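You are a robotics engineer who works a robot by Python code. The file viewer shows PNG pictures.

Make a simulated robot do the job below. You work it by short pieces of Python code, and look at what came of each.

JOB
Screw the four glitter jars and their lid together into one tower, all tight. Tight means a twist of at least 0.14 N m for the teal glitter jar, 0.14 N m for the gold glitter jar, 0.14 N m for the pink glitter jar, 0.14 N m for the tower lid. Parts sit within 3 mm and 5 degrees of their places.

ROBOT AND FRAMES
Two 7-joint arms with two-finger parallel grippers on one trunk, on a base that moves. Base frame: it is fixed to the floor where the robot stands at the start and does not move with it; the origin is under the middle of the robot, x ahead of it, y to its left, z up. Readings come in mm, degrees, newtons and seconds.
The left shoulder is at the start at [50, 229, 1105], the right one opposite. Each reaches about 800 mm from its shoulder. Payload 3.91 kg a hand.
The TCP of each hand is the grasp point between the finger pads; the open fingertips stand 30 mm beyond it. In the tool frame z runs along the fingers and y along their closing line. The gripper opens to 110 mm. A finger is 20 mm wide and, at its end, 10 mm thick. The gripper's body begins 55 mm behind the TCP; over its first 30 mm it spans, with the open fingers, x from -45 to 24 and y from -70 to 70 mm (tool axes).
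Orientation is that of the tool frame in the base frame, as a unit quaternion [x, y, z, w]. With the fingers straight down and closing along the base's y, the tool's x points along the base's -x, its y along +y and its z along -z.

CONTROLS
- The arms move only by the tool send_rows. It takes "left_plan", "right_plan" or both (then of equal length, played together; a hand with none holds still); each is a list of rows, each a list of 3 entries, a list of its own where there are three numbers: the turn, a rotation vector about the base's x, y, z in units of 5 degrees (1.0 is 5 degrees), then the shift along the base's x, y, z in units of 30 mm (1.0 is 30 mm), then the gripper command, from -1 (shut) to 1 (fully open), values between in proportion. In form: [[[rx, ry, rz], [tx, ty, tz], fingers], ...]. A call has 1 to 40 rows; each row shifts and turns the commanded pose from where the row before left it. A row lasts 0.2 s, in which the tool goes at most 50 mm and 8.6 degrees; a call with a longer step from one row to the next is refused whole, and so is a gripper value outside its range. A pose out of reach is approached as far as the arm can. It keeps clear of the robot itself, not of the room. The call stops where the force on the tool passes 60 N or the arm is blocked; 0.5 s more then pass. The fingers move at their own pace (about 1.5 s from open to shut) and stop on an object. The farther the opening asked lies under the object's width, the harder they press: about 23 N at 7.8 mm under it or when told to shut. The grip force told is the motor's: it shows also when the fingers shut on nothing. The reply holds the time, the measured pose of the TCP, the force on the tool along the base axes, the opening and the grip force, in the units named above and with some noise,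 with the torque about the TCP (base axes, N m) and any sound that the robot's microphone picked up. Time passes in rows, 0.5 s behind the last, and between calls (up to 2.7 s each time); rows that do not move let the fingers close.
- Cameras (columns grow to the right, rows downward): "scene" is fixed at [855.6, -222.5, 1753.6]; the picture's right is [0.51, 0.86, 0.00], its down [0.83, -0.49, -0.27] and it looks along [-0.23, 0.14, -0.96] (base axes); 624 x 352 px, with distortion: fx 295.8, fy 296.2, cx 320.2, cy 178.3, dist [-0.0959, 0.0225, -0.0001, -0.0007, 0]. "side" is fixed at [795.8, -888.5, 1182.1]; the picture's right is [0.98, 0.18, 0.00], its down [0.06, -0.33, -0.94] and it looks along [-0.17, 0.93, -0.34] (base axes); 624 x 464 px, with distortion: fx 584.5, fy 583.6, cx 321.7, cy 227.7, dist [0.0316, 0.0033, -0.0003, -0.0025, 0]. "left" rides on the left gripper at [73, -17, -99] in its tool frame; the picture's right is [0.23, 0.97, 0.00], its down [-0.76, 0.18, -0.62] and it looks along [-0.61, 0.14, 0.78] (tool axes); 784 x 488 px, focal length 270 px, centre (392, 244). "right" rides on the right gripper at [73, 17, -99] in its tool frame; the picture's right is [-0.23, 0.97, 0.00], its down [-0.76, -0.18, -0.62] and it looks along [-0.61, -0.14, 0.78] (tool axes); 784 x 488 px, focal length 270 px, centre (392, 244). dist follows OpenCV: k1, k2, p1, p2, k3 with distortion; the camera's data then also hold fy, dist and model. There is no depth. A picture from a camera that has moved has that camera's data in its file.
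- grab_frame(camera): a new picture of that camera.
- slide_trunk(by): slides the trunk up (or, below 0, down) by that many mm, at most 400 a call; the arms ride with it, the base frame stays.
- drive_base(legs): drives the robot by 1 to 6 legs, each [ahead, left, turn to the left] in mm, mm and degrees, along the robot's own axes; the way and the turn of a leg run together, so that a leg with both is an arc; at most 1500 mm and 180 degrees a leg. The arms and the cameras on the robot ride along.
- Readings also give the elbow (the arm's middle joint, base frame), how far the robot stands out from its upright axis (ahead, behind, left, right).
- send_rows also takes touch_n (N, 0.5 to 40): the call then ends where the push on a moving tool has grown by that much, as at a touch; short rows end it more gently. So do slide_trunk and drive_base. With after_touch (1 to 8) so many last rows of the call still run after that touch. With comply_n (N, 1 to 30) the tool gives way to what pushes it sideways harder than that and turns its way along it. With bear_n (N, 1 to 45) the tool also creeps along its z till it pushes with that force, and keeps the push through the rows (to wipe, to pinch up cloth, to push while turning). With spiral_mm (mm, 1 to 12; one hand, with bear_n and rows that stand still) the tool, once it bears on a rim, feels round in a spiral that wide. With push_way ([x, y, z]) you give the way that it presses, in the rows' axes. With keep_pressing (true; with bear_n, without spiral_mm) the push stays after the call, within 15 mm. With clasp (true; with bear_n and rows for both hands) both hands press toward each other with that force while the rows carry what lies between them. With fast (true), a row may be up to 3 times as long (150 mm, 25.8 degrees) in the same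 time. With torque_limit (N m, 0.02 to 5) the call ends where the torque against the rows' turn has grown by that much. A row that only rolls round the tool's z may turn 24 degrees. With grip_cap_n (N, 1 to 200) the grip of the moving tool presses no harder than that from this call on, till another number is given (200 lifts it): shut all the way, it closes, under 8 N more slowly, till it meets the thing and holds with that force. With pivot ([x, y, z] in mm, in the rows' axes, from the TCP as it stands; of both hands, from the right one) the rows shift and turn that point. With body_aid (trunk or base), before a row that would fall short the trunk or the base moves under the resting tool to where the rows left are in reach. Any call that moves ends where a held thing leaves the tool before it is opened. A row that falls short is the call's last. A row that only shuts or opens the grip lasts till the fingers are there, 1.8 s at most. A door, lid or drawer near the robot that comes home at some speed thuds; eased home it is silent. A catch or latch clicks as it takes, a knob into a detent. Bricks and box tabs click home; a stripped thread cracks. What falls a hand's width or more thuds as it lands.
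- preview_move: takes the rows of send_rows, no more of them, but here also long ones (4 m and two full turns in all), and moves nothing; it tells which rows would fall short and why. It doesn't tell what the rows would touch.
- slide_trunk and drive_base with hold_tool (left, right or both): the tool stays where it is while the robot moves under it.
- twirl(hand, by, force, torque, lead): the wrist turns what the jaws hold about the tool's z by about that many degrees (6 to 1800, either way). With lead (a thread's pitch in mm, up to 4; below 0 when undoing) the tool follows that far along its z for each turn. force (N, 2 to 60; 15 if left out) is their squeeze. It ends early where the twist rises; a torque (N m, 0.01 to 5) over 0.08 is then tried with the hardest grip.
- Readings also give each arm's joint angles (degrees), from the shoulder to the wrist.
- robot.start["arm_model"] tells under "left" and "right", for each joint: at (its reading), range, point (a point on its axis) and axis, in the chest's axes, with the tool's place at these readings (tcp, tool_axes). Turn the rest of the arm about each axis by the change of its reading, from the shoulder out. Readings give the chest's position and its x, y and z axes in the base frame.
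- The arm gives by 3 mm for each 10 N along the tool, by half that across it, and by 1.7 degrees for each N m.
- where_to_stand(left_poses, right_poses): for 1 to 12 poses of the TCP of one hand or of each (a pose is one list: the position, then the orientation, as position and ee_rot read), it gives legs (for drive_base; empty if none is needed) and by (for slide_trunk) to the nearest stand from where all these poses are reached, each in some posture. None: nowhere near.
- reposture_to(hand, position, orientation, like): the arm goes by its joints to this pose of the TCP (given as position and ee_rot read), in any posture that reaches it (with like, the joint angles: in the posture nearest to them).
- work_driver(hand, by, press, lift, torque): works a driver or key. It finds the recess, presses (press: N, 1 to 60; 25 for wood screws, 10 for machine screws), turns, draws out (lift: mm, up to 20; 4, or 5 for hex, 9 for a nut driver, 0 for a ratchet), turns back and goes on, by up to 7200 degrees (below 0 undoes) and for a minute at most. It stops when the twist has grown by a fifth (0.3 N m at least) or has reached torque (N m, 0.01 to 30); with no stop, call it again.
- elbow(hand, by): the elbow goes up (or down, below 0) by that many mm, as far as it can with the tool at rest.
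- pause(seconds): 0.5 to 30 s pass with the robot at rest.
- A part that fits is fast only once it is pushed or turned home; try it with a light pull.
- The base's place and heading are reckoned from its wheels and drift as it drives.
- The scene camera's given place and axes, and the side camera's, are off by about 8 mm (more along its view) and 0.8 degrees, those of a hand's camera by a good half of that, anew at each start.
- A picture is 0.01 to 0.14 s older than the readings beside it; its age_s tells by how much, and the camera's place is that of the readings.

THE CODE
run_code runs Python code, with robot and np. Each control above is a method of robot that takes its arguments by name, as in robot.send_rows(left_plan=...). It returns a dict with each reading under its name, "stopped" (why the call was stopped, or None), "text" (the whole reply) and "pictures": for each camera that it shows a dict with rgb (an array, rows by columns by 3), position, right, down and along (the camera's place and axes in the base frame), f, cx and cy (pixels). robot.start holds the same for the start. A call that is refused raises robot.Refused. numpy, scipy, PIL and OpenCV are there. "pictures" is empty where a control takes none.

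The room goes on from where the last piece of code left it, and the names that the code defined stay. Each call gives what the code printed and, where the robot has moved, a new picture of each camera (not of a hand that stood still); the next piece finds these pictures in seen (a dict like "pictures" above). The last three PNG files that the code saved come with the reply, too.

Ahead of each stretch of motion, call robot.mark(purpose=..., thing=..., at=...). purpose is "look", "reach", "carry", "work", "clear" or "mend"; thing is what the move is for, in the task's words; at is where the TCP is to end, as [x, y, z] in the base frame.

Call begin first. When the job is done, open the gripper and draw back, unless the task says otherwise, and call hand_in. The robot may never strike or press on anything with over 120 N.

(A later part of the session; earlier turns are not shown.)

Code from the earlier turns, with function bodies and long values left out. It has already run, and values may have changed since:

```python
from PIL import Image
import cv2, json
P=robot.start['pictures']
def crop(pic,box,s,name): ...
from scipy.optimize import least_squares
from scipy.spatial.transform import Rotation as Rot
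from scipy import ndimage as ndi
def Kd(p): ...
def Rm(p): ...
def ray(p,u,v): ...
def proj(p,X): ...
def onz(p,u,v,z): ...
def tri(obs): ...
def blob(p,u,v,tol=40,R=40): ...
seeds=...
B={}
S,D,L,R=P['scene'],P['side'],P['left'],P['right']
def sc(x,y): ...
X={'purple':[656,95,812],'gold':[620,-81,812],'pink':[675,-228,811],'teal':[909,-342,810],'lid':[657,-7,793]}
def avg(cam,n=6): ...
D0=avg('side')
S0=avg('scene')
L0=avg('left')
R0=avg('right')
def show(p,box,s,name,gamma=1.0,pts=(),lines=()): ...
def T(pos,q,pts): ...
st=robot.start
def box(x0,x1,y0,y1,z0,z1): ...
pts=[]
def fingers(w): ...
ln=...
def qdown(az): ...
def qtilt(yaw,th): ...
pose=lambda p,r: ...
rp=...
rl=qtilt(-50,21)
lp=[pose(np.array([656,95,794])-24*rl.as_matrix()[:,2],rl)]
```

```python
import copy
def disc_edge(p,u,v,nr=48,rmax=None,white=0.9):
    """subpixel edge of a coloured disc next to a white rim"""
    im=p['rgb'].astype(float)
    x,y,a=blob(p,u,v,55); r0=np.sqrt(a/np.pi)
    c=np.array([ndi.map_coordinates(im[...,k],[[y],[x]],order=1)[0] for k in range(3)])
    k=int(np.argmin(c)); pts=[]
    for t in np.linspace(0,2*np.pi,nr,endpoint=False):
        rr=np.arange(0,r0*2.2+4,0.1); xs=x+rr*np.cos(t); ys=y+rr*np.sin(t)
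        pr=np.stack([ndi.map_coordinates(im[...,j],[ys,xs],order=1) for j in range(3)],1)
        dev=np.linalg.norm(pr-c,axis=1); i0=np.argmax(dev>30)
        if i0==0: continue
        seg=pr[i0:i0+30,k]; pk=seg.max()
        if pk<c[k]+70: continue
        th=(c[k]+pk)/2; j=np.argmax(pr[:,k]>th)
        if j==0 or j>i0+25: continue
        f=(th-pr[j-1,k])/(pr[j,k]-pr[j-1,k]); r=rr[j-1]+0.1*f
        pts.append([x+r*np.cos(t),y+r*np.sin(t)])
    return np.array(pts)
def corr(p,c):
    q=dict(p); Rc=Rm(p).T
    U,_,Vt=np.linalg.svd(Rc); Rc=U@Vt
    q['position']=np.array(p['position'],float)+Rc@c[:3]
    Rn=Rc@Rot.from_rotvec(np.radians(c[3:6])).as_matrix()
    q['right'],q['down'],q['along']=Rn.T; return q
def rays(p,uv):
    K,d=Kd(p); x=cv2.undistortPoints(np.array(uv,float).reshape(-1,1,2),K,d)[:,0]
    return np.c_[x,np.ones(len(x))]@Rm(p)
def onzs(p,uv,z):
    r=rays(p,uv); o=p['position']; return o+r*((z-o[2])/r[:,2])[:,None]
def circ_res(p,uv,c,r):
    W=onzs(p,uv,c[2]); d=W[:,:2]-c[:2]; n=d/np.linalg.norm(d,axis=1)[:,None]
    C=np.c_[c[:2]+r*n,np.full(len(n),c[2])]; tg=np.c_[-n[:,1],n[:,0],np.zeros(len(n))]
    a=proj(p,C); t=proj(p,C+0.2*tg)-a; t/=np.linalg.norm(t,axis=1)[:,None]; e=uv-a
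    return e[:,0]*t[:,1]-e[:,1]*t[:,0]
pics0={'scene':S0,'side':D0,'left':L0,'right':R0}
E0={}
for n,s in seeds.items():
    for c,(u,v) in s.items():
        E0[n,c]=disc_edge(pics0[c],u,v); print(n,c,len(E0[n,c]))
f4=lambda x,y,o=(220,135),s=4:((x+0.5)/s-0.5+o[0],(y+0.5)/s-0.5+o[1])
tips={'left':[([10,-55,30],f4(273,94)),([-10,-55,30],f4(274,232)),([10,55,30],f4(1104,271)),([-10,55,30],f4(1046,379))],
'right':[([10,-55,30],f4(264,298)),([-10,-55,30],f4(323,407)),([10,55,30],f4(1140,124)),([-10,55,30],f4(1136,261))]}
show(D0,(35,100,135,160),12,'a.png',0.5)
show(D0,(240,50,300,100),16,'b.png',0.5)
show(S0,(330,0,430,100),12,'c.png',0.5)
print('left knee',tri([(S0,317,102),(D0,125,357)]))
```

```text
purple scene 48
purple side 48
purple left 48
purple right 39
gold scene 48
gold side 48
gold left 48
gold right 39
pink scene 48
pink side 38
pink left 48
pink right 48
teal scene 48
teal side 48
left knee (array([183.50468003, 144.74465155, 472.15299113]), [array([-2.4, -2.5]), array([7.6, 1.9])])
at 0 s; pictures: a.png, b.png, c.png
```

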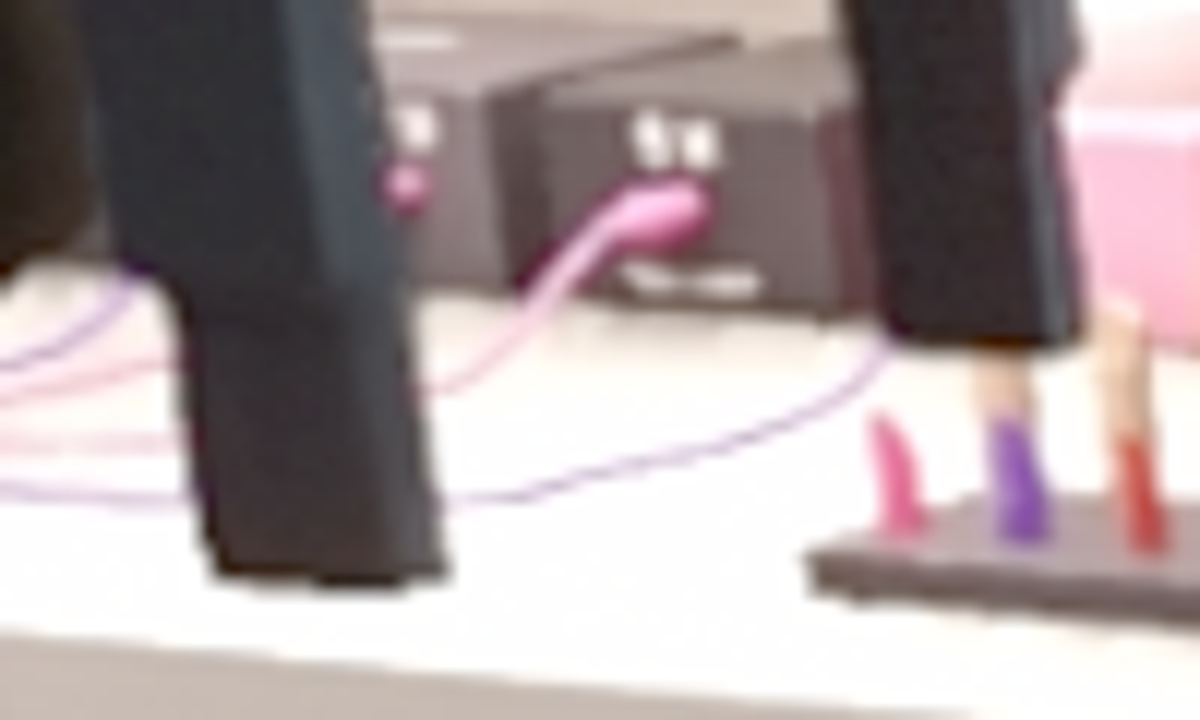

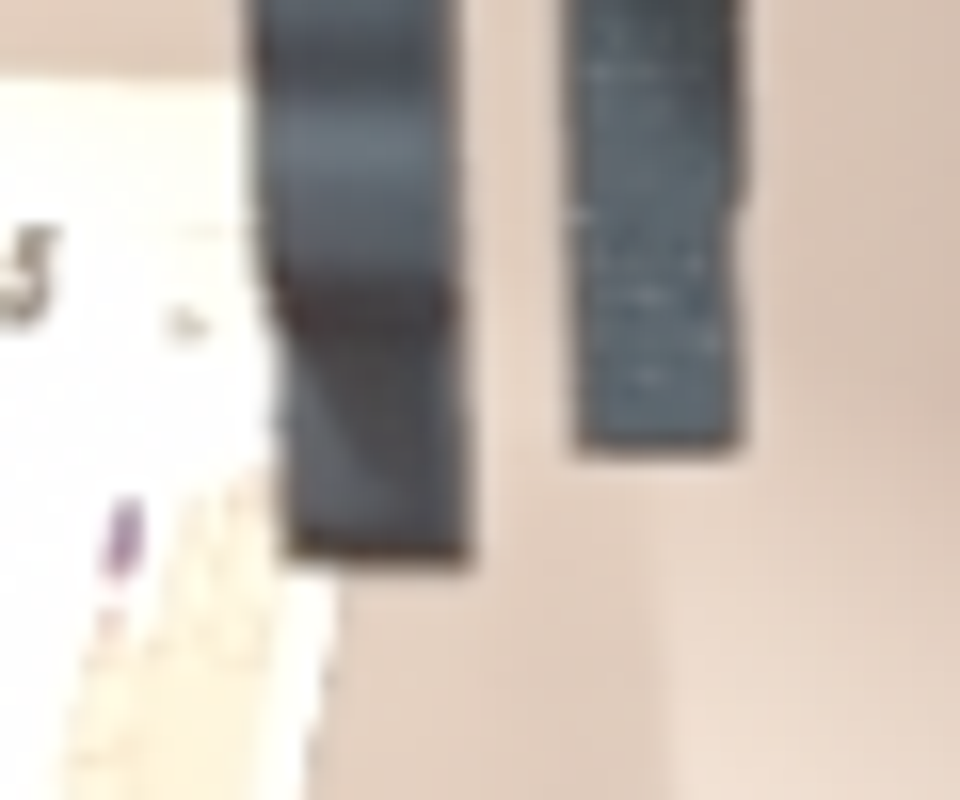

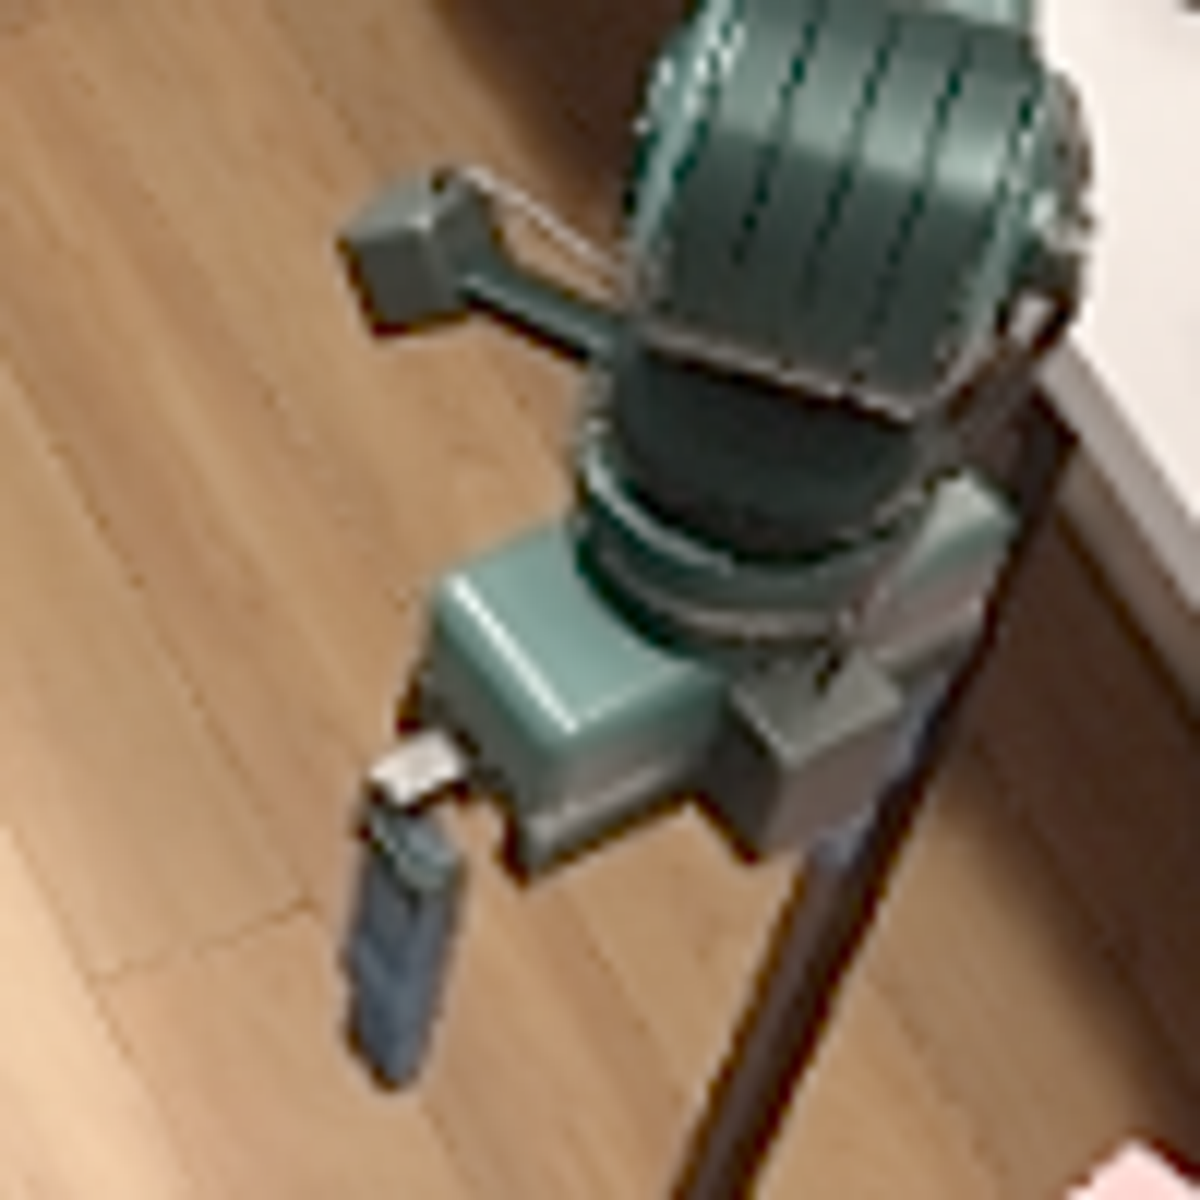

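```python
cams=['scene','side','left','right']; names=['purple','teal','gold','pink']
TL=lambda h,x:T(st[h+'_position'],st[h+'_ee_rot'],x)
known=[]
for h in('left','right'):
    for x,uv in tips[h]: known.append((h,TL(h,x),uv,0.7))
known+=[('side',TL('right',[10,55,30]),f4(886,342,(35,100),12),0.8),('side',TL('right',[-10,55,30]),f4(1045,350,(35,100),12),0.8),
('side',TL('right',[-10,-55,30]),f4(450,580,(35,100),12),0.8),('side',TL('right',[10,-64,30]),f4(212,582,(35,100),12),1.0),
('side',TL('left',[10,55,30]),f4(572,456,(240,50),16),0.8),('side',TL('left',[0,-63,30]),f4(370,568,(240,50),16),0.8),
('scene',TL('left',[0,-60,30]),f4(392,1080,(330,0),12),1.0),('scene',TL('right',[0,-60,30]),f4(226,634,(170,0),5),1.0)]
free=[[('scene',sc(57,408)),('side',(123,380)),('right',f4(426,141))],
[('scene',sc(354,512)),('side',(327.5,317)),('left',f4(410,213,(60,100))),('right',f4(231,265,(400,190)))],
[('scene',sc(1030,392)),('side',(478,94))],[('scene',sc(446,728)),('side',(469,342))],
[('scene',sc(965,45)),('side',(339,179.5)),('left',(614,193))],
[('scene',sc(818,62)),('side',(308,192.5)),('left',f4(1370,42))],
[('scene',sc(738,135)),('side',(309,208.5)),('left',f4(1050,44))]]
def unpack(x):
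    C={c:x[6*i:6*i+6] for i,c in enumerate(cams)}; J={n:x[24+4*i:28+4*i] for i,n in enumerate(names)}; F=x[40:].reshape(-1,3); return C,J,F
def res(x,verbose=False):
    C,J,F=unpack(x); Q={c:corr(pics0[c],C[c]) for c in cams}; r=[]
    for c in cams:
        s=(6,6,10,.6,.6,.6) if c in('scene','side') else (3,3,5,.35,.35,.35); r+=list(C[c]/s)
    for c,X_,uv,s in known:
        e=(proj(Q[c],X_)[0]-uv); r+=list(e/s)
        if verbose: print('known',c,e.round(1))
    for (n,c),e in E0.items():
        if (n,c) in(('gold','right'),('purple','right')): continue
        rr=circ_res(Q[c],e,J[n][:3],J[n][3]); r+=list(rr/1.2)
        if verbose: print(n,c,rr.mean().round(2),rr.std().round(2))
    for f,ob in zip(F,free):
        for c,uv in ob:
            e=proj(Q[c],f)[0]-uv; r+=list(e/1.0)
            if verbose: print('free',c,e.round(1))
    return np.array(r)
x0=np.r_[np.zeros(24),np.concatenate([X[n]+[15] for n in names]),np.concatenate([tri([(pics0[c],*uv) for c,uv in ob])[0] for ob in free])]
sol=least_squares(res,x0,loss='soft_l1'); C,J,F=unpack(sol.x); res(sol.x,True)
np.set_printoptions(precision=2,suppress=True,linewidth=150)
print(C);print(J);print(F)
```

```text
known left [ 0.1 -0.8]
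known left [0.3 0.6]
known left [ 0.2 -0.5]
known left [-0.8  1.6]
known right [-0.3 -0.5]
known right [1.3 2.1]
known right [-0.  -2.3]
known right [-0.4  0.6]
known side [-0.6  0.5]
known side [0.6 0.4]
known side [ 1.2 -0.8]
known side [-0.4 -0.1]
known side [-0.3 -0.1]
known side [0.2 0.1]
known scene [-1.3 -1.6]
known scene [-0.9 -1.2]
purple scene -0.17 0.16
purple side 0.11 0.12
purple left 0.03 0.08
gold scene -0.21 0.28
gold side 0.26 0.12
gold left -0.02 0.1
pink scene -0.26 0.28
pink side 0.0 0.16
pink left 0.09 0.18
pink right 0.11 0.14
teal scene -0.14 0.16
teal side 0.1 0.18
free scene [0.  0.3]
free side [-0.2 -0. ]
free right [0.2 0. ]
free scene [-0.  -0.2]
free side [-0.8  0.6]
free left [-0.1  0.6]
free right [0.5 0.4]
free scene [0.3 0.6]
free side [-0.5 -0. ]
free scene [0.2 0.4]
free side [-0.2 -0. ]
free scene [-0.7 -0.3]
free side [0.2 0.2]
free left [0.1 0.2]
free scene [ 0.2 -0.2]
free side [ 0.1 -0. ]
free left [-0.1 -0.1]
free scene [-0.5  0.8]
free side [ 0.4 -0.3]
free left [ 0.2 -0.3]
{'scene': array([-4.54, -2.28,  0.6 ,  0.2 , -0.44, -0.12]), 'side': array([ 1.  ,  2.  ,  8.89, -0.43, -0.09, -0.08]), 'left': array([ 1.11,  3.58,  1.33, -0.1 , -0.14,  0.09]), 'right': array([-1.34, -1.88,  9.5 , -0.16,  0.36, -0.31])}
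{'purple': array([653.91,  91.22, 809.73,  19.11]), 'teal': array([ 902.83, -348.34,  807.74,   16.88]), 'gold': array([618.19, -84.37, 809.4 ,  13.81]), 'pink': array([ 673.61, -230.62,  809.09,   11.77])}
[[ 464.39 -352.06  777.25]
 [ 672.73 -175.05  783.25]
 [ 876.76  221.32 1042.6 ]
 [ 863.01 -199.15  780.08]
 [ 576.73  555.92  778.23]
 [ 523.73  417.28  781.79]
 [ 551.02  300.09  782.19]]
at 0 s; pictures: none, as the robot has not moved
```

```python
AM=st['arm_model']
def fk(h,q,chest=(np.array([0,0,1105.]),np.eye(3))):
    m=AM[h]; Rr=np.eye(3); t=np.zeros(3); pts=[]
    for i in range(7):
        p=np.array(m['point'][i]);a=np.array(m['axis'][i]);a=a/np.linalg.norm(a)
        pts.append(Rr@p+t)
        Ri=Rot.from_rotvec(a*np.radians(q[i]-m['at'][i])).as_matrix()
        t=Rr@(p-Ri@p)+t; Rr=Rr@Ri
    pos=Rr@np.array(m['tcp'])+t; ax=Rr@np.array(m['tool_axes']).T
    c,A=chest
    return c+A@pos,A@ax,[c+A@p for p in pts]
def chest_at(x,y,h,z=1105.): return (np.array([x,y,z],float),Rot.from_euler('z',h,degrees=True).as_matrix())
def ik(h,pos,rot,q0,chest,w=0.02):
    lo,hi=np.array(AM[h]['range']).T; q0=np.clip(q0,lo+1,hi-1)
    def f(q):
        p,A,_=fk(h,q,chest); return np.r_[p-pos,200*Rot.from_matrix(A@rot.as_matrix().T).as_rotvec(),w*(q-q0)]
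    s=least_squares(f,q0,bounds=(lo,hi)); return s.x,np.linalg.norm(s.fun[:6])
rng=np.random.default_rng(0)
for stand in[(270,-40,10),(290,-20,0)]:
  ch=chest_at(*stand); print(stand)
  for yaw in(-35,-50,-65):
    rl=qtilt(yaw,21); pl=np.array([654,91,794])-24*rl.as_matrix()[:,2]
    lo,hi=np.array(AM['left']['range']).T
    for k in range(7):
        q0=np.array(AM['left']['at']) if k==0 else rng.uniform(lo,hi)
        q,e=ik('left',pl,rl,q0,ch)
        if e<2: print(yaw,k,q.round(0),'elbow',fk('left',q,ch)[2][3].round(0))
  q=np.array(AM['right']['at'])
  for nm,p,az in[('teal',[903,-348,825],160),('tower',[654,91,850],200),('gold',[618,-84,825],180),('pink',[674,-230,825],170),('lid',[657,-7,812],175),('top',[654,91,960],200)]:
    q,e=ik('right',np.array(p),qdown(az),q,ch); print(nm,q.round(0),round(e,1),fk('right',q,ch)[2][3].round(0))
```

```text
(270, -40, 10)
-35 0 [ 46.  56. -95. 125. 147.  31.  89.] elbow [369. 461. 973.]
-35 1 [  77.   48. -130.  125.  -45.  -44.  -65.] elbow [ 446.  449. 1042.]
-35 4 [ -9.  34. -29. 125.  32. -30. 172.] elbow [229. 352. 842.]
-35 5 [  -7.   37.  -32.  125. -151.   28.   -2.] elbow [237. 366. 850.]
-35 6 [ -19.    3.   -7.  125. -134.   52.  -47.] elbow [197. 195. 806.]
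-50 0 [ 49.  59. -93. 119. 143.   7.  91.] elbow [366. 469. 990.]
-50 1 [  -4.   34.  -23.  119. -111.   39.  -43.] elbow [249. 359. 844.]
-50 4 [ 44.  59. -86. 119. 164.   6.  68.] elbow [356. 468. 979.]
-50 5 [  60.   58. -106.  119.  -57.  -12.  -65.] elbow [ 386.  470. 1011.]
-65 0 [ 51.  58. -89. 110. 148. -15.  84.] elbow [375. 467. 992.]
-65 1 [  2.  31. -20. 110. -93.  56. -61.] elbow [281. 351. 837.]
-65 5 [   2.  -17.   18.  110.   54. -103.  102.] elbow [321. 115. 808.]
-65 6 [ 34.  56. -67. 110. -59.  23. -74.] elbow [346. 456. 952.]
teal [ -66.  147.   15.   66.  -35.   49. -151.] 20.3 [ 632. -376. 1194.]
tower [ -66.  147.   58.  122.  -84.   42. -107.] 146.4 [ 632. -366. 1205.]
gold [-66. 147.  47. 128. -92.  50. -82.] 31.1 [ 633. -368. 1201.]
pink [-61. 128.  35. 122. -91.  55. -98.] 0.0 [ 581. -457. 1189.]
lid [-66. 147.  49. 122. -88.  43. -83.] 90.0 [ 633. -367. 1202.]
top [ -66.  147.   73.  118.  -75.   57. -109.] 118.8 [ 631. -364. 1210.]
(290, -20, 0)
-35 0 [ 38.  64. -96. 133. 136.  43.  95.] elbow [434. 479. 983.]
-35 1 [  82.   48. -147.  133.  -48.  -64.  -60.] elbow [ 551.  432. 1059.]
-35 2 [  -1.   58.  -52.  133.  -31.  -30. -111.] elbow [350. 465. 929.]
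-35 5 [ -22.   41.  -26.  133.    3.  -25. -159.] elbow [268. 408. 878.]
-50 0 [ 42.  69. -94. 129. 127.  19. 104.] elbow [ 425.  492. 1008.]
-50 1 [  -3.   61.  -42.  129. -164.   11.   24.] elbow [346. 474. 943.]
-50 3 [  16.   67.  -65.  129.  -32.  -13. -103.] elbow [386. 488. 977.]
-50 4 [ -24.   -0.    8.  129. -119.   66.  -62.] elbow [232. 210. 814.]
-50 6 [  -3.   61.  -42.  129. -164.   11.   24.] elbow [346. 474. 943.]
-65 0 [ 31.  69. -75. 121. 153.  -7.  74.] elbow [410. 492. 999.]
-65 1 [-14.  40. -12. 121.  88. -44. 120.] elbow [300. 404. 867.]
-65 3 [ 15.  67. -55. 121. 120. -12. 104.] elbow [386. 487. 974.]
-65 4 [-13.  -3.  15. 121.  67. -87. 110.] elbow [287. 198. 799.]
-65 5 [  72.   67. -122.  121.   65.   14.  169.] elbow [ 466.  488. 1052.]
teal [ -66.  147.   28.   73.  -50.   46. -145.] 53.1 [ 589. -410. 1197.]
tower [ -66.  147.   60.  127.  -86.   39. -111.] 178.5 [ 590. -403. 1205.]
gold [-66. 147.  49. 130. -92.  47. -90.] 57.3 [ 590. -405. 1202.]
pink [ -65.  138.   41.  118.  -88.   54. -102.] 0.0 [ 563. -447. 1191.]
lid [-66. 147.  51. 126. -89.  40. -89.] 120.6 [ 590. -405. 1203.]
top [ -66.  147.   75.  124.  -76.   52. -113.] 150.8 [ 589. -402. 1210.]
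at 0 s; pictures: none, as the robot has not moved
```

```python
def ikm(h,pos,rot,q0,chest,wm=6.):
    lo,hi=np.array(AM[h]['range']).T; q0=np.clip(q0,lo+1,hi-1); mid=(lo+hi)/2; half=(hi-lo)/2
    def f(q,w):
        p,A,_=fk(h,q,chest); u=(q-mid)/half
        return np.r_[p-pos,200*Rot.from_matrix(A@rot.as_matrix().T).as_rotvec(),w*u[[0,1,2,4,5]]**3]
    s=least_squares(f,q0,bounds=(lo,hi),args=(wm,)); q,e=ik(h,pos,rot,s.x,chest,0.005); return q,e
for stand in[(270,-40,10),(280,0,0),(260,-60,15)]:
  ch=chest_at(*stand); print(stand)
  for q in (np.array([70,30,-70,80,-80,80,0.]),np.array([70,30,-70,80,80,-80,0.]),np.array([90,30,70,80,-80,80,0.])):
    print(' seed',q)
    for nm,p,az in[('teal',[903,-348,825],160),('tower',[654,91,850],200),('gold',[618,-84,825],180),('pink',[674,-230,825],170),('lid',[657,-7,812],175),('top',[654,91,960],200)]:
        q,e=ikm('right',np.array(p),qdown(az),q,ch); print('   ',nm,q.round(0),round(e,1),fk('right',q,ch)[2][3].round(0))
```

```text
(270, -40, 10)
 seed [ 70.  30. -70.  80. -80.  80.   0.]
    teal [  81.   46.  -92.   55.  -90.   79. -141.] 0.0 [ 618. -425. 1070.]
    tower [  90.    4. -102.   90.  -90.   78. -104.] 0.0 [ 665. -203. 1102.]
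    gold [  85.   36. -104.  123. -102.   78.  -81.] 0.0 [ 645. -376. 1080.]
    pink [  76.   65.  -92.  122. -103.   81. -101.] 0.0 [ 550. -499. 1068.]
    lid [  85.   21. -104.  105.  -99.   76.  -79.] 0.0 [ 665. -298. 1076.]
    top [ 107.    4. -100.   90.  -73.   81. -106.] 0.0 [ 653. -207. 1191.]
 seed [ 70.  30. -70.  80.  80. -80.   0.]
    teal [ 77.  46. -84.  55.  85. -82.  39.] 0.0 [ 615. -425. 1057.]
    tower [ 87.   4. -99.  90.  87. -81.  76.] 0.0 [ 665. -206. 1087.]
    gold [  83.   37. -101.  123.   77.  -80.   99.] 0.0 [ 643. -379. 1070.]
    pink [ 73.  65. -89. 122.  76. -82.  79.] 0.0 [ 549. -499. 1062.]
    lid [  82.   22. -100.  105.   79.  -79.  100.] 0.0 [ 663. -302. 1061.]
    top [103.   4. -97.  90. 103. -84.  74.] 0.0 [ 658. -209. 1174.]
 seed [ 90.  30.  70.  80. -80.  80.   0.]
    teal [  55.    9.   23.   53.  164.  107. -172.] 14.6 [ 625. -268.  946.]
    tower [  18.  -23.  -35.   99.  164.  115. -159.] 54.4 [ 439. -109.  844.]
    gold [  -5.  -23.  -17.  128.  150.  115. -172.] 47.5 [ 332. -133.  821.]
    pink [   3.  -11.    6.  128.  164.  115. -172.] 61.9 [ 387. -195.  802.]
    lid [   9.  -23.  -20.  109.  158.  115. -153.] 37.0 [ 396. -121.  828.]
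    top [  23.  -23.  -37.  108.  164.  115. -158.] 111.5 [ 459. -105.  853.]
(280, 0, 0)
 seed [ 70.  30. -70.  80. -80.  80.   0.]
    teal [  82.   29.  -92.   36.  -89.   81. -153.] 0.0 [ 607. -364. 1064.]
    tower [  90.   -1. -101.   90.  -90.   79. -109.] 0.0 [ 640. -203. 1100.]
    gold [  86.   32. -104.  121. -101.   78.  -89.] 0.0 [ 602. -377. 1083.]
    pink [  80.   57.  -96.  116. -101.   80. -109.] 0.0 [ 513. -478. 1071.]
    lid [  85.   16. -104.  104.  -98.   76.  -86.] 0.0 [ 632. -297. 1076.]
    top [ 107.   -1.  -99.   91.  -73.   81. -112.] 0.0 [ 627. -205. 1193.]
 seed [ 70.  30. -70.  80.  80. -80.   0.]
    teal [ 78.  29. -81.  36.  81. -84.  27.] 0.0 [ 605. -363. 1051.]
    tower [ 87.  -1. -99.  90.  87. -81.  71.] 0.0 [ 639. -206. 1086.]
    gold [  84.   32. -102.  121.   78.  -80.   90.] 0.0 [ 600. -379. 1072.]
    pink [ 77.  57. -92. 116.  78. -81.  70.] 0.0 [ 511. -478. 1064.]
    lid [  82.   17. -101.  104.   80.  -79.   93.] 0.0 [ 629. -300. 1061.]
    top [104.  -0. -96.  91. 104. -84.  69.] 0.0 [ 632. -208. 1176.]
 seed [ 90.  30.  70.  80. -80.  80.   0.]
    teal [  80.   11.   18.    2.  164.   85. -172.] 13.4 [ 632. -296. 1072.]
    tower [  76.  -23.   34.    2.  164.  105. -172.] 183.5 [ 615. -118. 1052.]
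    gold [  71.  -23.   10.    2.  164.  113. -156.] 202.6 [ 607. -111. 1029.]
    pink [  75.   -1.  110.    2.   70.  110. -171.] 186.4 [ 628. -244. 1018.]
    lid [  74.  -23.  147.    2.   37.  103. -152.] 161.7 [ 603. -118. 1008.]
    top [  93.  -23.  147.    2.   58.  115. -172.] 190.4 [ 620. -118. 1102.]
(260, -60, 15)
 seed [ 70.  30. -70.  80. -80.  80.   0.]
    teal [  80.   53.  -91.   60.  -91.   79. -138.] 0.0 [ 623. -442. 1071.]
    tower [  90.    6. -102.   89.  -90.   78. -103.] 0.0 [ 671. -203. 1102.]
    gold [  85.   39. -103.  124. -103.   79.  -78.] 0.0 [ 658. -375. 1078.]
    pink [  74.   68.  -90.  124. -104.   81.  -98.] 0.0 [ 565. -505. 1067.]
    lid [  85.   24. -103.  105.  -99.   76.  -78.] 0.0 [ 675. -298. 1075.]
    top [ 106.    7. -101.   89.  -73.   81. -105.] 0.0 [ 660. -207. 1189.]
 seed [ 70.  30. -70.  80.  80. -80.   0.]
    teal [ 76.  52. -84.  60.  85. -82.  42.] 0.0 [ 621. -442. 1059.]
    tower [ 87.   7. -98.  89.  87. -81.  77.] 0.0 [ 671. -205. 1087.]
    gold [  82.   39. -101.  124.   77.  -81.  101.] 0.0 [ 656. -377. 1068.]
    pink [ 71.  68. -87. 124.  76. -82.  82.] 0.0 [ 563. -506. 1062.]
    lid [  82.   25. -100.  105.   79.  -79.  102.] 0.0 [ 673. -301. 1061.]
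    top [103.   7. -97.  89. 103. -85.  76.] 0.0 [ 665. -209. 1173.]
 seed [ 90.  30.  70.  80. -80.  80.   0.]
    teal [  52.   11.   26.   58.  164.  110. -172.] 13.3 [ 627. -271.  934.]
    tower [  21.  -23.  -31.   97.  164.  115. -157.] 51.3 [ 447. -112.  848.]
    gold [  -4.  -23.  -15.  128.  150.  115. -169.] 47.7 [ 335. -147.  821.]
    pink [   3.  -12.   10.  129.  164.  115. -172.] 60.8 [ 385. -202.  802.]
    lid [  10.  -23.  -17.  108.  158.  115. -151.] 36.3 [ 401. -128.  830.]
    top [  26.  -23.  -33.  106.  164.  115. -156.] 108.4 [ 467. -106.  859.]
at 0 s; pictures: none, as the robot has not moved
```

```python
Dc=corr(D0,C['side']);Sc=corr(S0,C['scene']);Lc=corr(L0,C['left']);Rc=corr(R0,C['right'])
ln=[]
for h in('left','right'):
    for b in box(-45,-24,-18,18,-108,-68)+box(-24,24,-55,55,-115,-64):
        ln.append(TL(h,b))
show(Dc,(0,0,330,170),4,'a.png',0.5,[Lc['position'],Rc['position']],ln)
def circ(c,r,z,n=60):
    t=np.linspace(0,2*np.pi,n+1); return np.c_[c[0]+r*np.cos(t),c[1]+r*np.sin(t),np.full(n+1,z)]
RB={'purple':27.5,'teal':25,'gold':22.3,'pink':20}
ln=[]
for n in names:
    c=J[n]; ln+=[circ(c,RB[n],c[2]-5.5),circ(c,RB[n],c[2]-31.5),circ(c,c[3]+1.5,c[2])]
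show(Dc,(275,215,375,360),8,'b.png',1.0,(),ln)
show(Dc,(480,375,560,445),12,'c.png',0.6,(),ln)
```

```text
at 0 s; pictures: a.png, b.png, c.png
```

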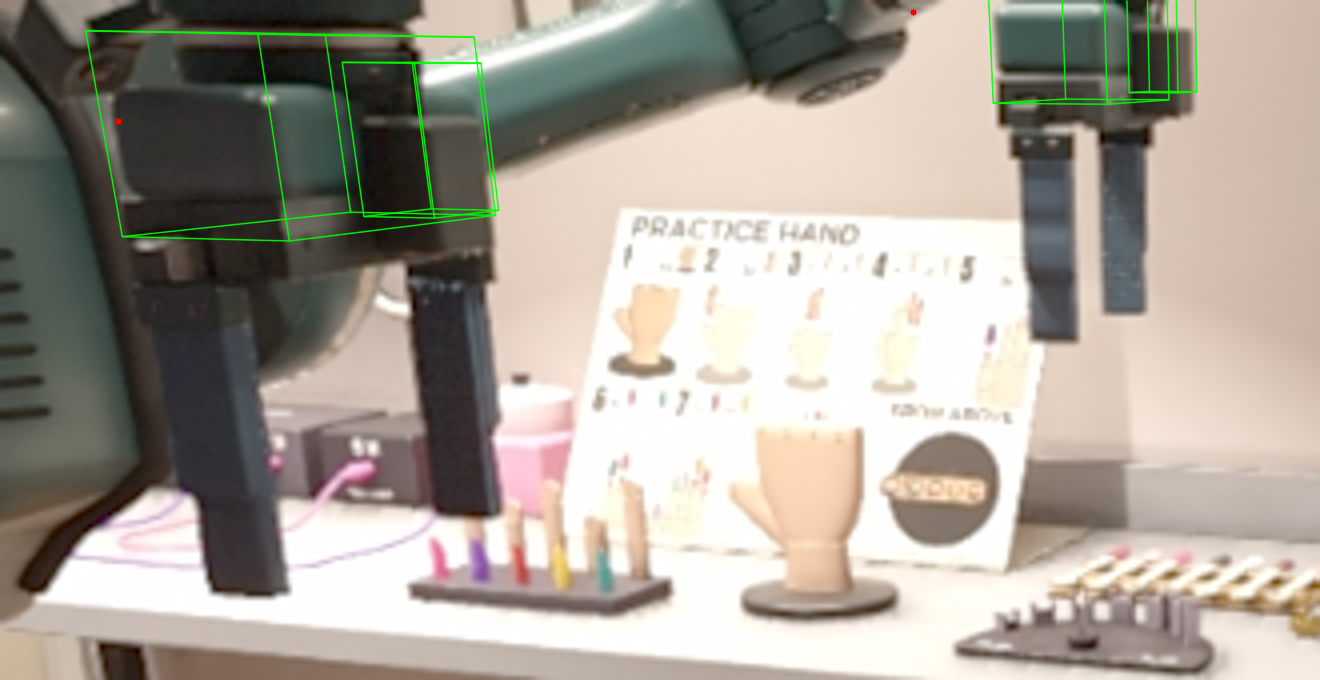

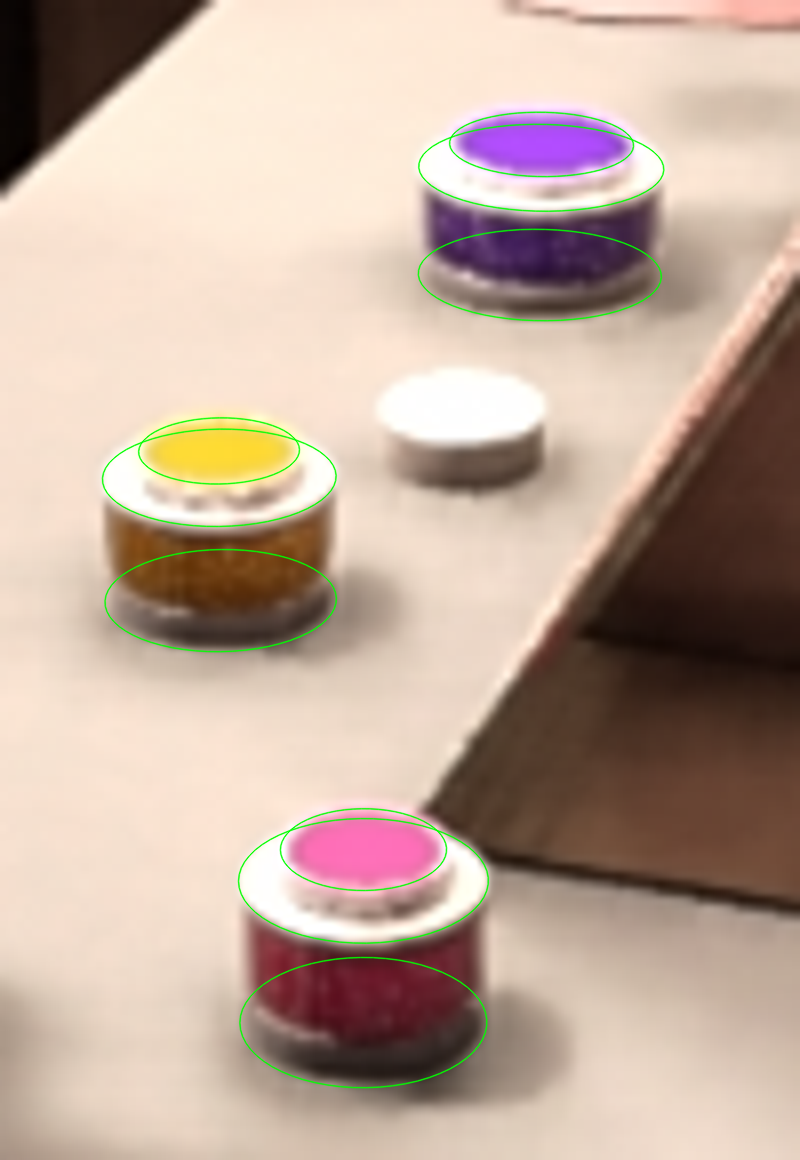

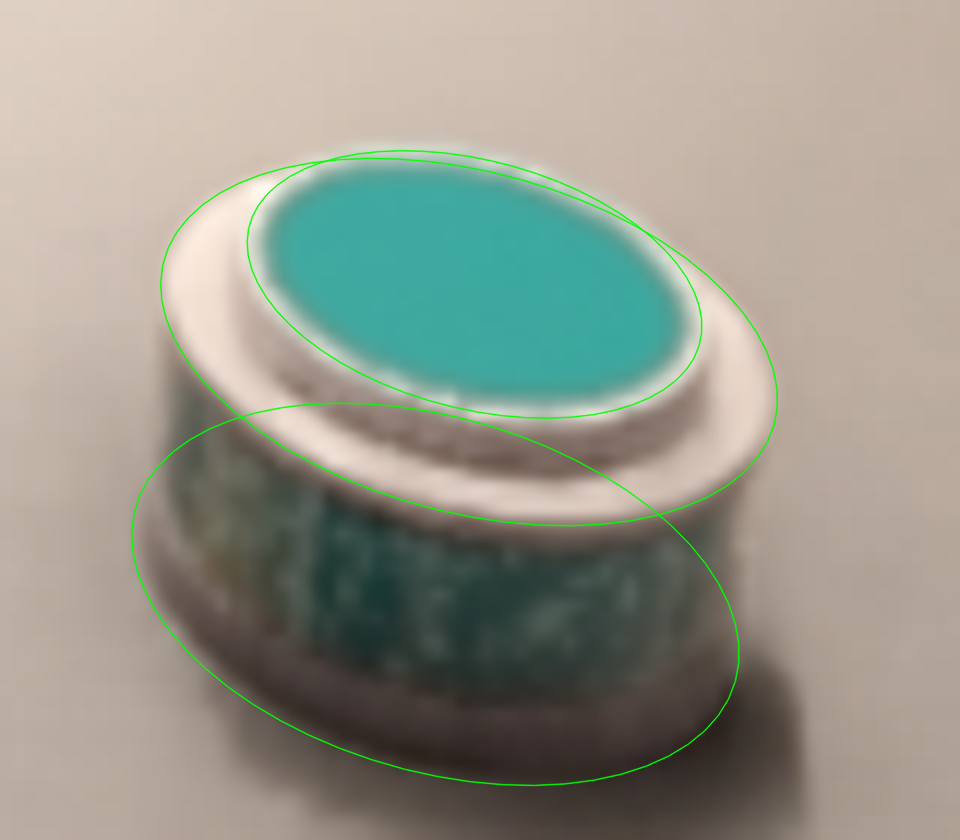

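```python
from scipy.spatial.transform import Slerp
def cur(r,h): return np.array(r[h+'_position'],float),Rot.from_quat(r[h+'_ee_rot'])
def rows_from(p0,r0,poses,grips):
    out=[];p,r=np.array(p0,float),r0
    if np.isscalar(grips): grips=[grips]*len(poses)
    for (p1,r1),g in zip(poses,grips):
        out.append([[float(a) for a in np.degrees((r1*r.inv()).as_rotvec())/5],[float(a) for a in (np.array(p1)-p)/30],float(g)]); p,r=np.array(p1,float),r1
    return out
G=lambda w:2*w/110-1
pl0,rl0=cur(st,'left');pr0,rr0=cur(st,'right')
V=np.array([400,-60,850.])  # virtual jar base centre
rl=qtilt(-65,23); pl=V+[0,0,15]-24*rl.as_matrix()[:,2]
sl=Slerp([0,1],Rot.concatenate([rl0,rl]))
Lp=[(pl0+(pl-pl0)*t,sl(t)) for t in np.linspace(0,1,6)[1:]]
Rp=[(pr0+(V+[0,0,150]-pr0)*t,rr0) for t in np.linspace(0,1,6)[1:]]
Rp+=[(V+[0,0,72],qdown(a)) for a in range(180,-61,-15)]
Lp+=[Lp[-1]]*(len(Rp)-len(Lp))
r=robot.preview_move(left_plan=rows_from(pl0,rl0,Lp,G(56)),right_plan=rows_from(pr0,rr0,Rp,G(50)))
print(r['text'])
# joint-linear path of the right arm to a natural posture above teal
ch=chest_at(270,-40,10)
qT,e=ikm('right',np.array([903,-348,900]),qdown(165),np.array([81,46,-92,55,-90,79,-141.]),ch);print(qT,e)
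for t in np.linspace(0,1,11):
    q=np.array(AM['right']['at'])*(1-t)+qT*t; p,A,pts=fk('right',q,ch); print(round(t,1),p.round(0),A[:,2].round(2),pts[3].round(0))
```

```text
right hand would fall short: row 4, 5, 6, 7, 8, 9, 10, 11, 12, 13, 14, 15, 16, 17, 18, 19, 20, 21, 22 (row 4: joint 1, 2 at its end (1 is at the shoulder); short by 3.0 mm and 0.0 degrees; another posture of the arm reaches the last pose; with body_aid the robot looks for a place from which the rows are in reach)
[  91.82   48.1   -96.84   58.49  -86.08   85.97 -144.83] 5.979782381350764e-07
0.0 [ 700. -205. 1066.] [-0.  0. -1.] [ 508. -428. 1317.]
0.1 [ 734. -296. 1093.] [ 0.11  0.06 -0.99] [ 464. -475. 1300.]
0.2 [ 746. -383. 1095.] [ 0.19  0.12 -0.97] [ 429. -513. 1266.]
0.3 [ 746. -451. 1069.] [ 0.23  0.2  -0.95] [ 409. -541. 1221.]
0.4 [ 748. -491. 1021.] [ 0.23  0.27 -0.93] [ 406. -557. 1170.]
0.5 [ 759. -498.  965.] [ 0.19  0.35 -0.92] [ 422. -561. 1122.]
0.6 [ 778. -479.  914.] [ 0.13  0.39 -0.91] [ 453. -552. 1085.]
0.7 [ 804. -443.  877.] [ 0.05  0.4  -0.92] [ 494. -533. 1062.]
0.8 [ 834. -402.  861.] [-0.01  0.33 -0.94] [ 539. -506. 1059.]
0.9 [ 867. -368.  867.] [-0.04  0.2  -0.98] [ 582. -471. 1076.]
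1.0 [ 903. -348.  900.] [ 0. -0. -1.] [ 615. -433. 1110.]
at 0 s; pictures: scene, side
```

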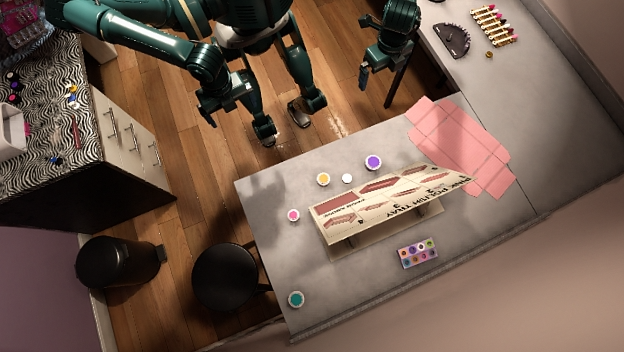

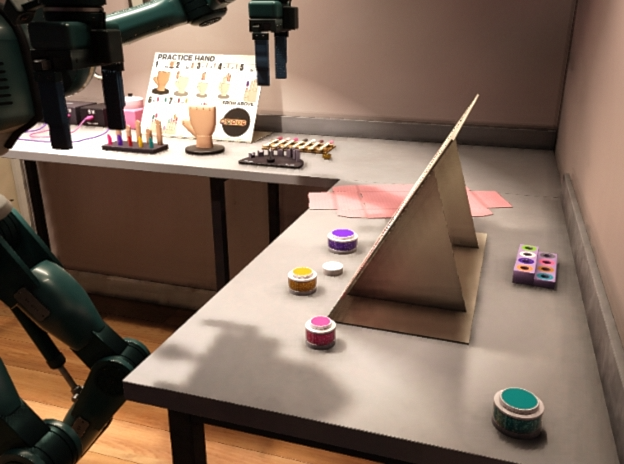

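```python
def test(V,th,dz,yaw=-65,a0=180,a1=-61):
    rl=qtilt(yaw,th); pl=V+[0,0,15]-24*rl.as_matrix()[:,2]
    sl=Slerp([0,1],Rot.concatenate([rl0,rl]))
    Lp=[(pl0+(pl-pl0)*t,sl(t)) for t in np.linspace(0,1,6)[1:]]
    Rp=[(pr0+(V+[0,0,200]-pr0)*t,rr0) for t in np.linspace(0,1,6)[1:]]
    Rp+=[(V+[0,0,dz],qdown(a)) for a in range(a0,a1,-15)]
    Lp+=[Lp[-1]]*(len(Rp)-len(Lp))
    r=robot.preview_move(left_plan=rows_from(pl0,rl0,Lp,G(56)),right_plan=rows_from(pr0,rr0,Rp,G(50)))
    print(V,th,dz,r['text'])
for V in([400,-200,880],[420,-170,950]):
    for dz in(72,40): test(np.array(V,float),23,dz)
```

```text
[ 400. -200.  880.] 23 72 every row is in reach
[ 400. -200.  880.] 23 40 every row is in reach
[ 420. -170.  950.] 23 72 every row is in reach
[ 420. -170.  950.] 23 40 every row is in reach
at 0 s; pictures: scene, side
```

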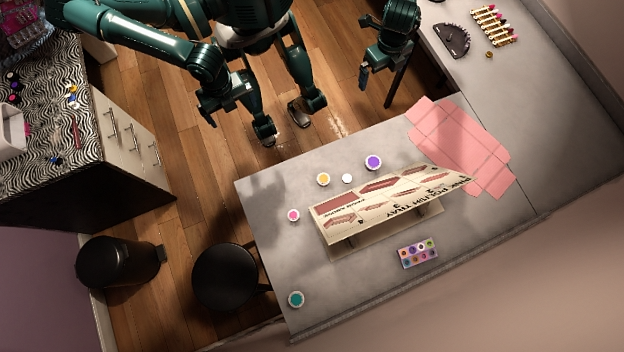

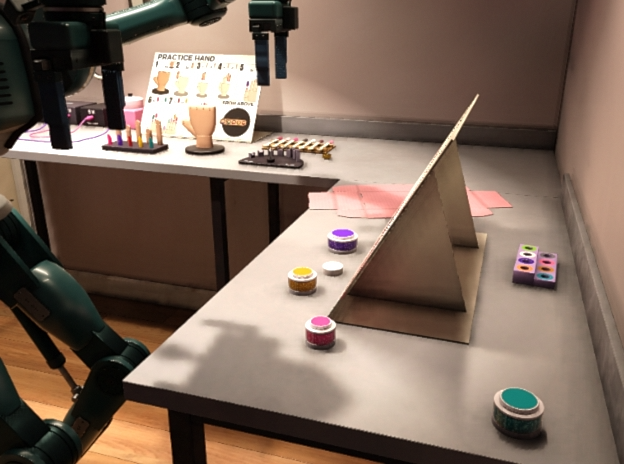

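```python
robot.mark(purpose='reach',thing='teal glitter jar',at=[903,-348,824])
r=robot.drive_base(legs=[[266,-63,10]]); print(r['text']); last=r
```

```text
time: 2.2
left_position: [747.5, 203.4, 1094.3]
left_ee_rot: [-0.089, 0.996, 0.0, -0.001]
left_ft_force: [-0.8, 0.6, 0.5]
left_moment: [0.0, 0.01, 0.01]
left_width: 110.1
left_gripper_force: 0.0
left_joint angles: [109.6, 28.5, -87.6, 75.8, 104.3, -105.4, 49.7]
left_elbow: [516.8, 369.8, 1200.8]
right_position: [697.3, -202.2, 1065.8]
right_ee_rot: [-0.088, 0.996, -0.001, 0.0]
right_ft_force: [-1.1, 0.6, 0.0]
right_moment: [0.02, -0.02, -0.01]
right_width: 110.2
right_gripper_force: 0.1
right_joint angles: [-25.0, 139.1, 35.7, 111.4, -48.7, 75.7, -137.9]
right_elbow: [504.5, -424.1, 1317.1]
trunk travel left (down, up): [-325.0, 178.0]
robot x, y, heading: [262.0, -38.3, 10.2]
stands out: [565.0, 295.0, 423.0, 497.0]
chest position: [266.2, -39.1, 1104.7]
chest axes: [[0.9842, 0.1772, -0.0001], [-0.1772, 0.9842, 0.0001], [0.0001, 0.0, 1.0]]
at 2 s; pictures: scene, right, left, side
```

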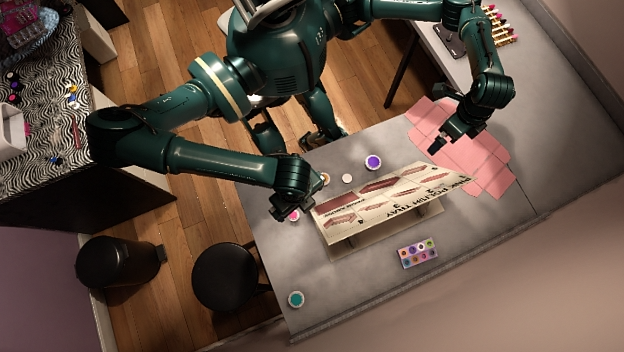

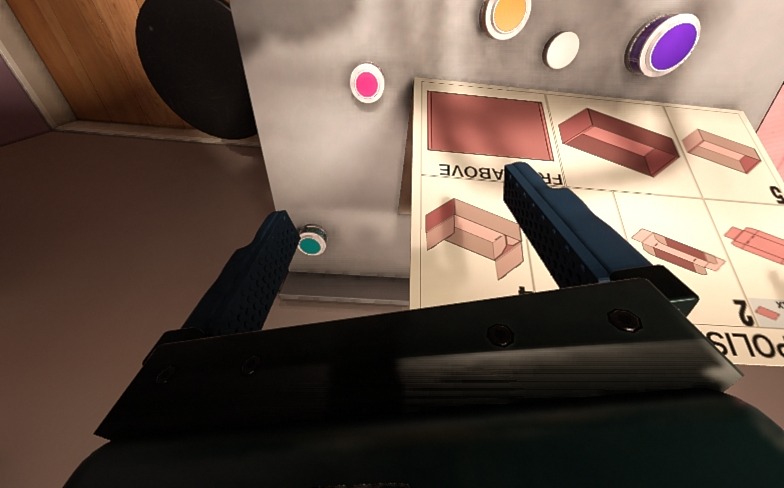

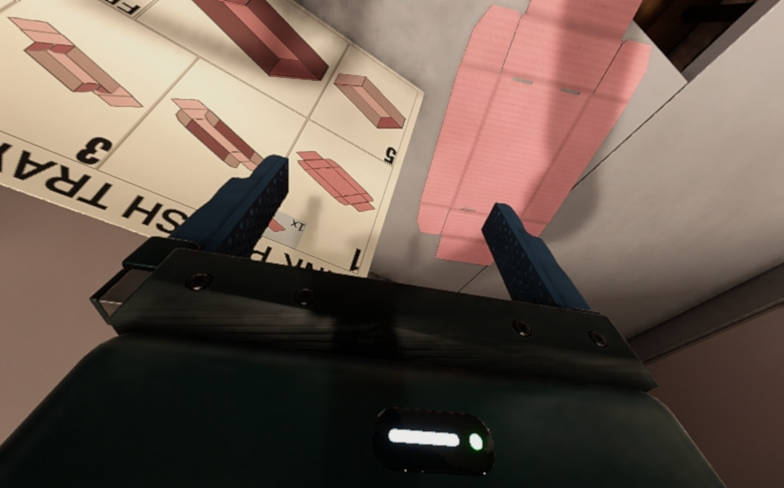

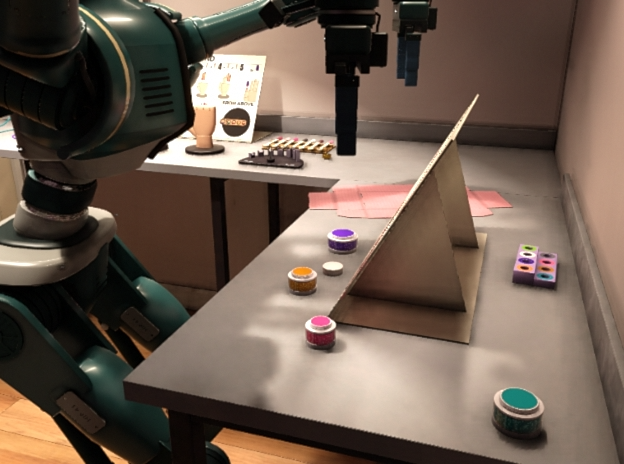

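```python
g=robot.grab_frame(camera='right'); print(g.keys()); print(g['text'])
def avg(cam,n=6):
    ps=[robot.grab_frame(camera=cam)['pictures'][cam] for _ in range(n)]
    p=dict(ps[-1]); p['rgb']=np.mean([q['rgb'].astype(float) for q in ps],0)
    for k in('position','right','down','along'): p[k]=np.mean([q[k] for q in ps],0)
    p['sd']=np.std([q['position'] for q in ps],0); return p
R1=avg('right');L1=avg('left');D1=avg('side');print(R1['sd'],R1['position'],seen['right']['position'])
R1c=corr(R1,C['right'])
ln=[]
for n in names:
    c=J[n]; ln+=[circ(c,c[3],c[2]),circ(c,RB[n],c[2]-5.5)]
show(R1c,(280,0,720,270),3,'a.png',0.8,(),ln)
show(D1,(310,60,450,170),8,'b.png',0.6,[T(r[h+'_position'],r[h+'_ee_rot'],[a,b,30]) for h in('left','right') for a in(-10,10) for b in(-55,55)])
```

```text
dict_keys(['stopped', 'text', 'taken', 'pictures'])
taken
[0. 0. 0.] [ 621.9 -197.7 1165.5] [ 621.9 -197.7 1165.5]
at 2 s; pictures: a.png, b.png
```

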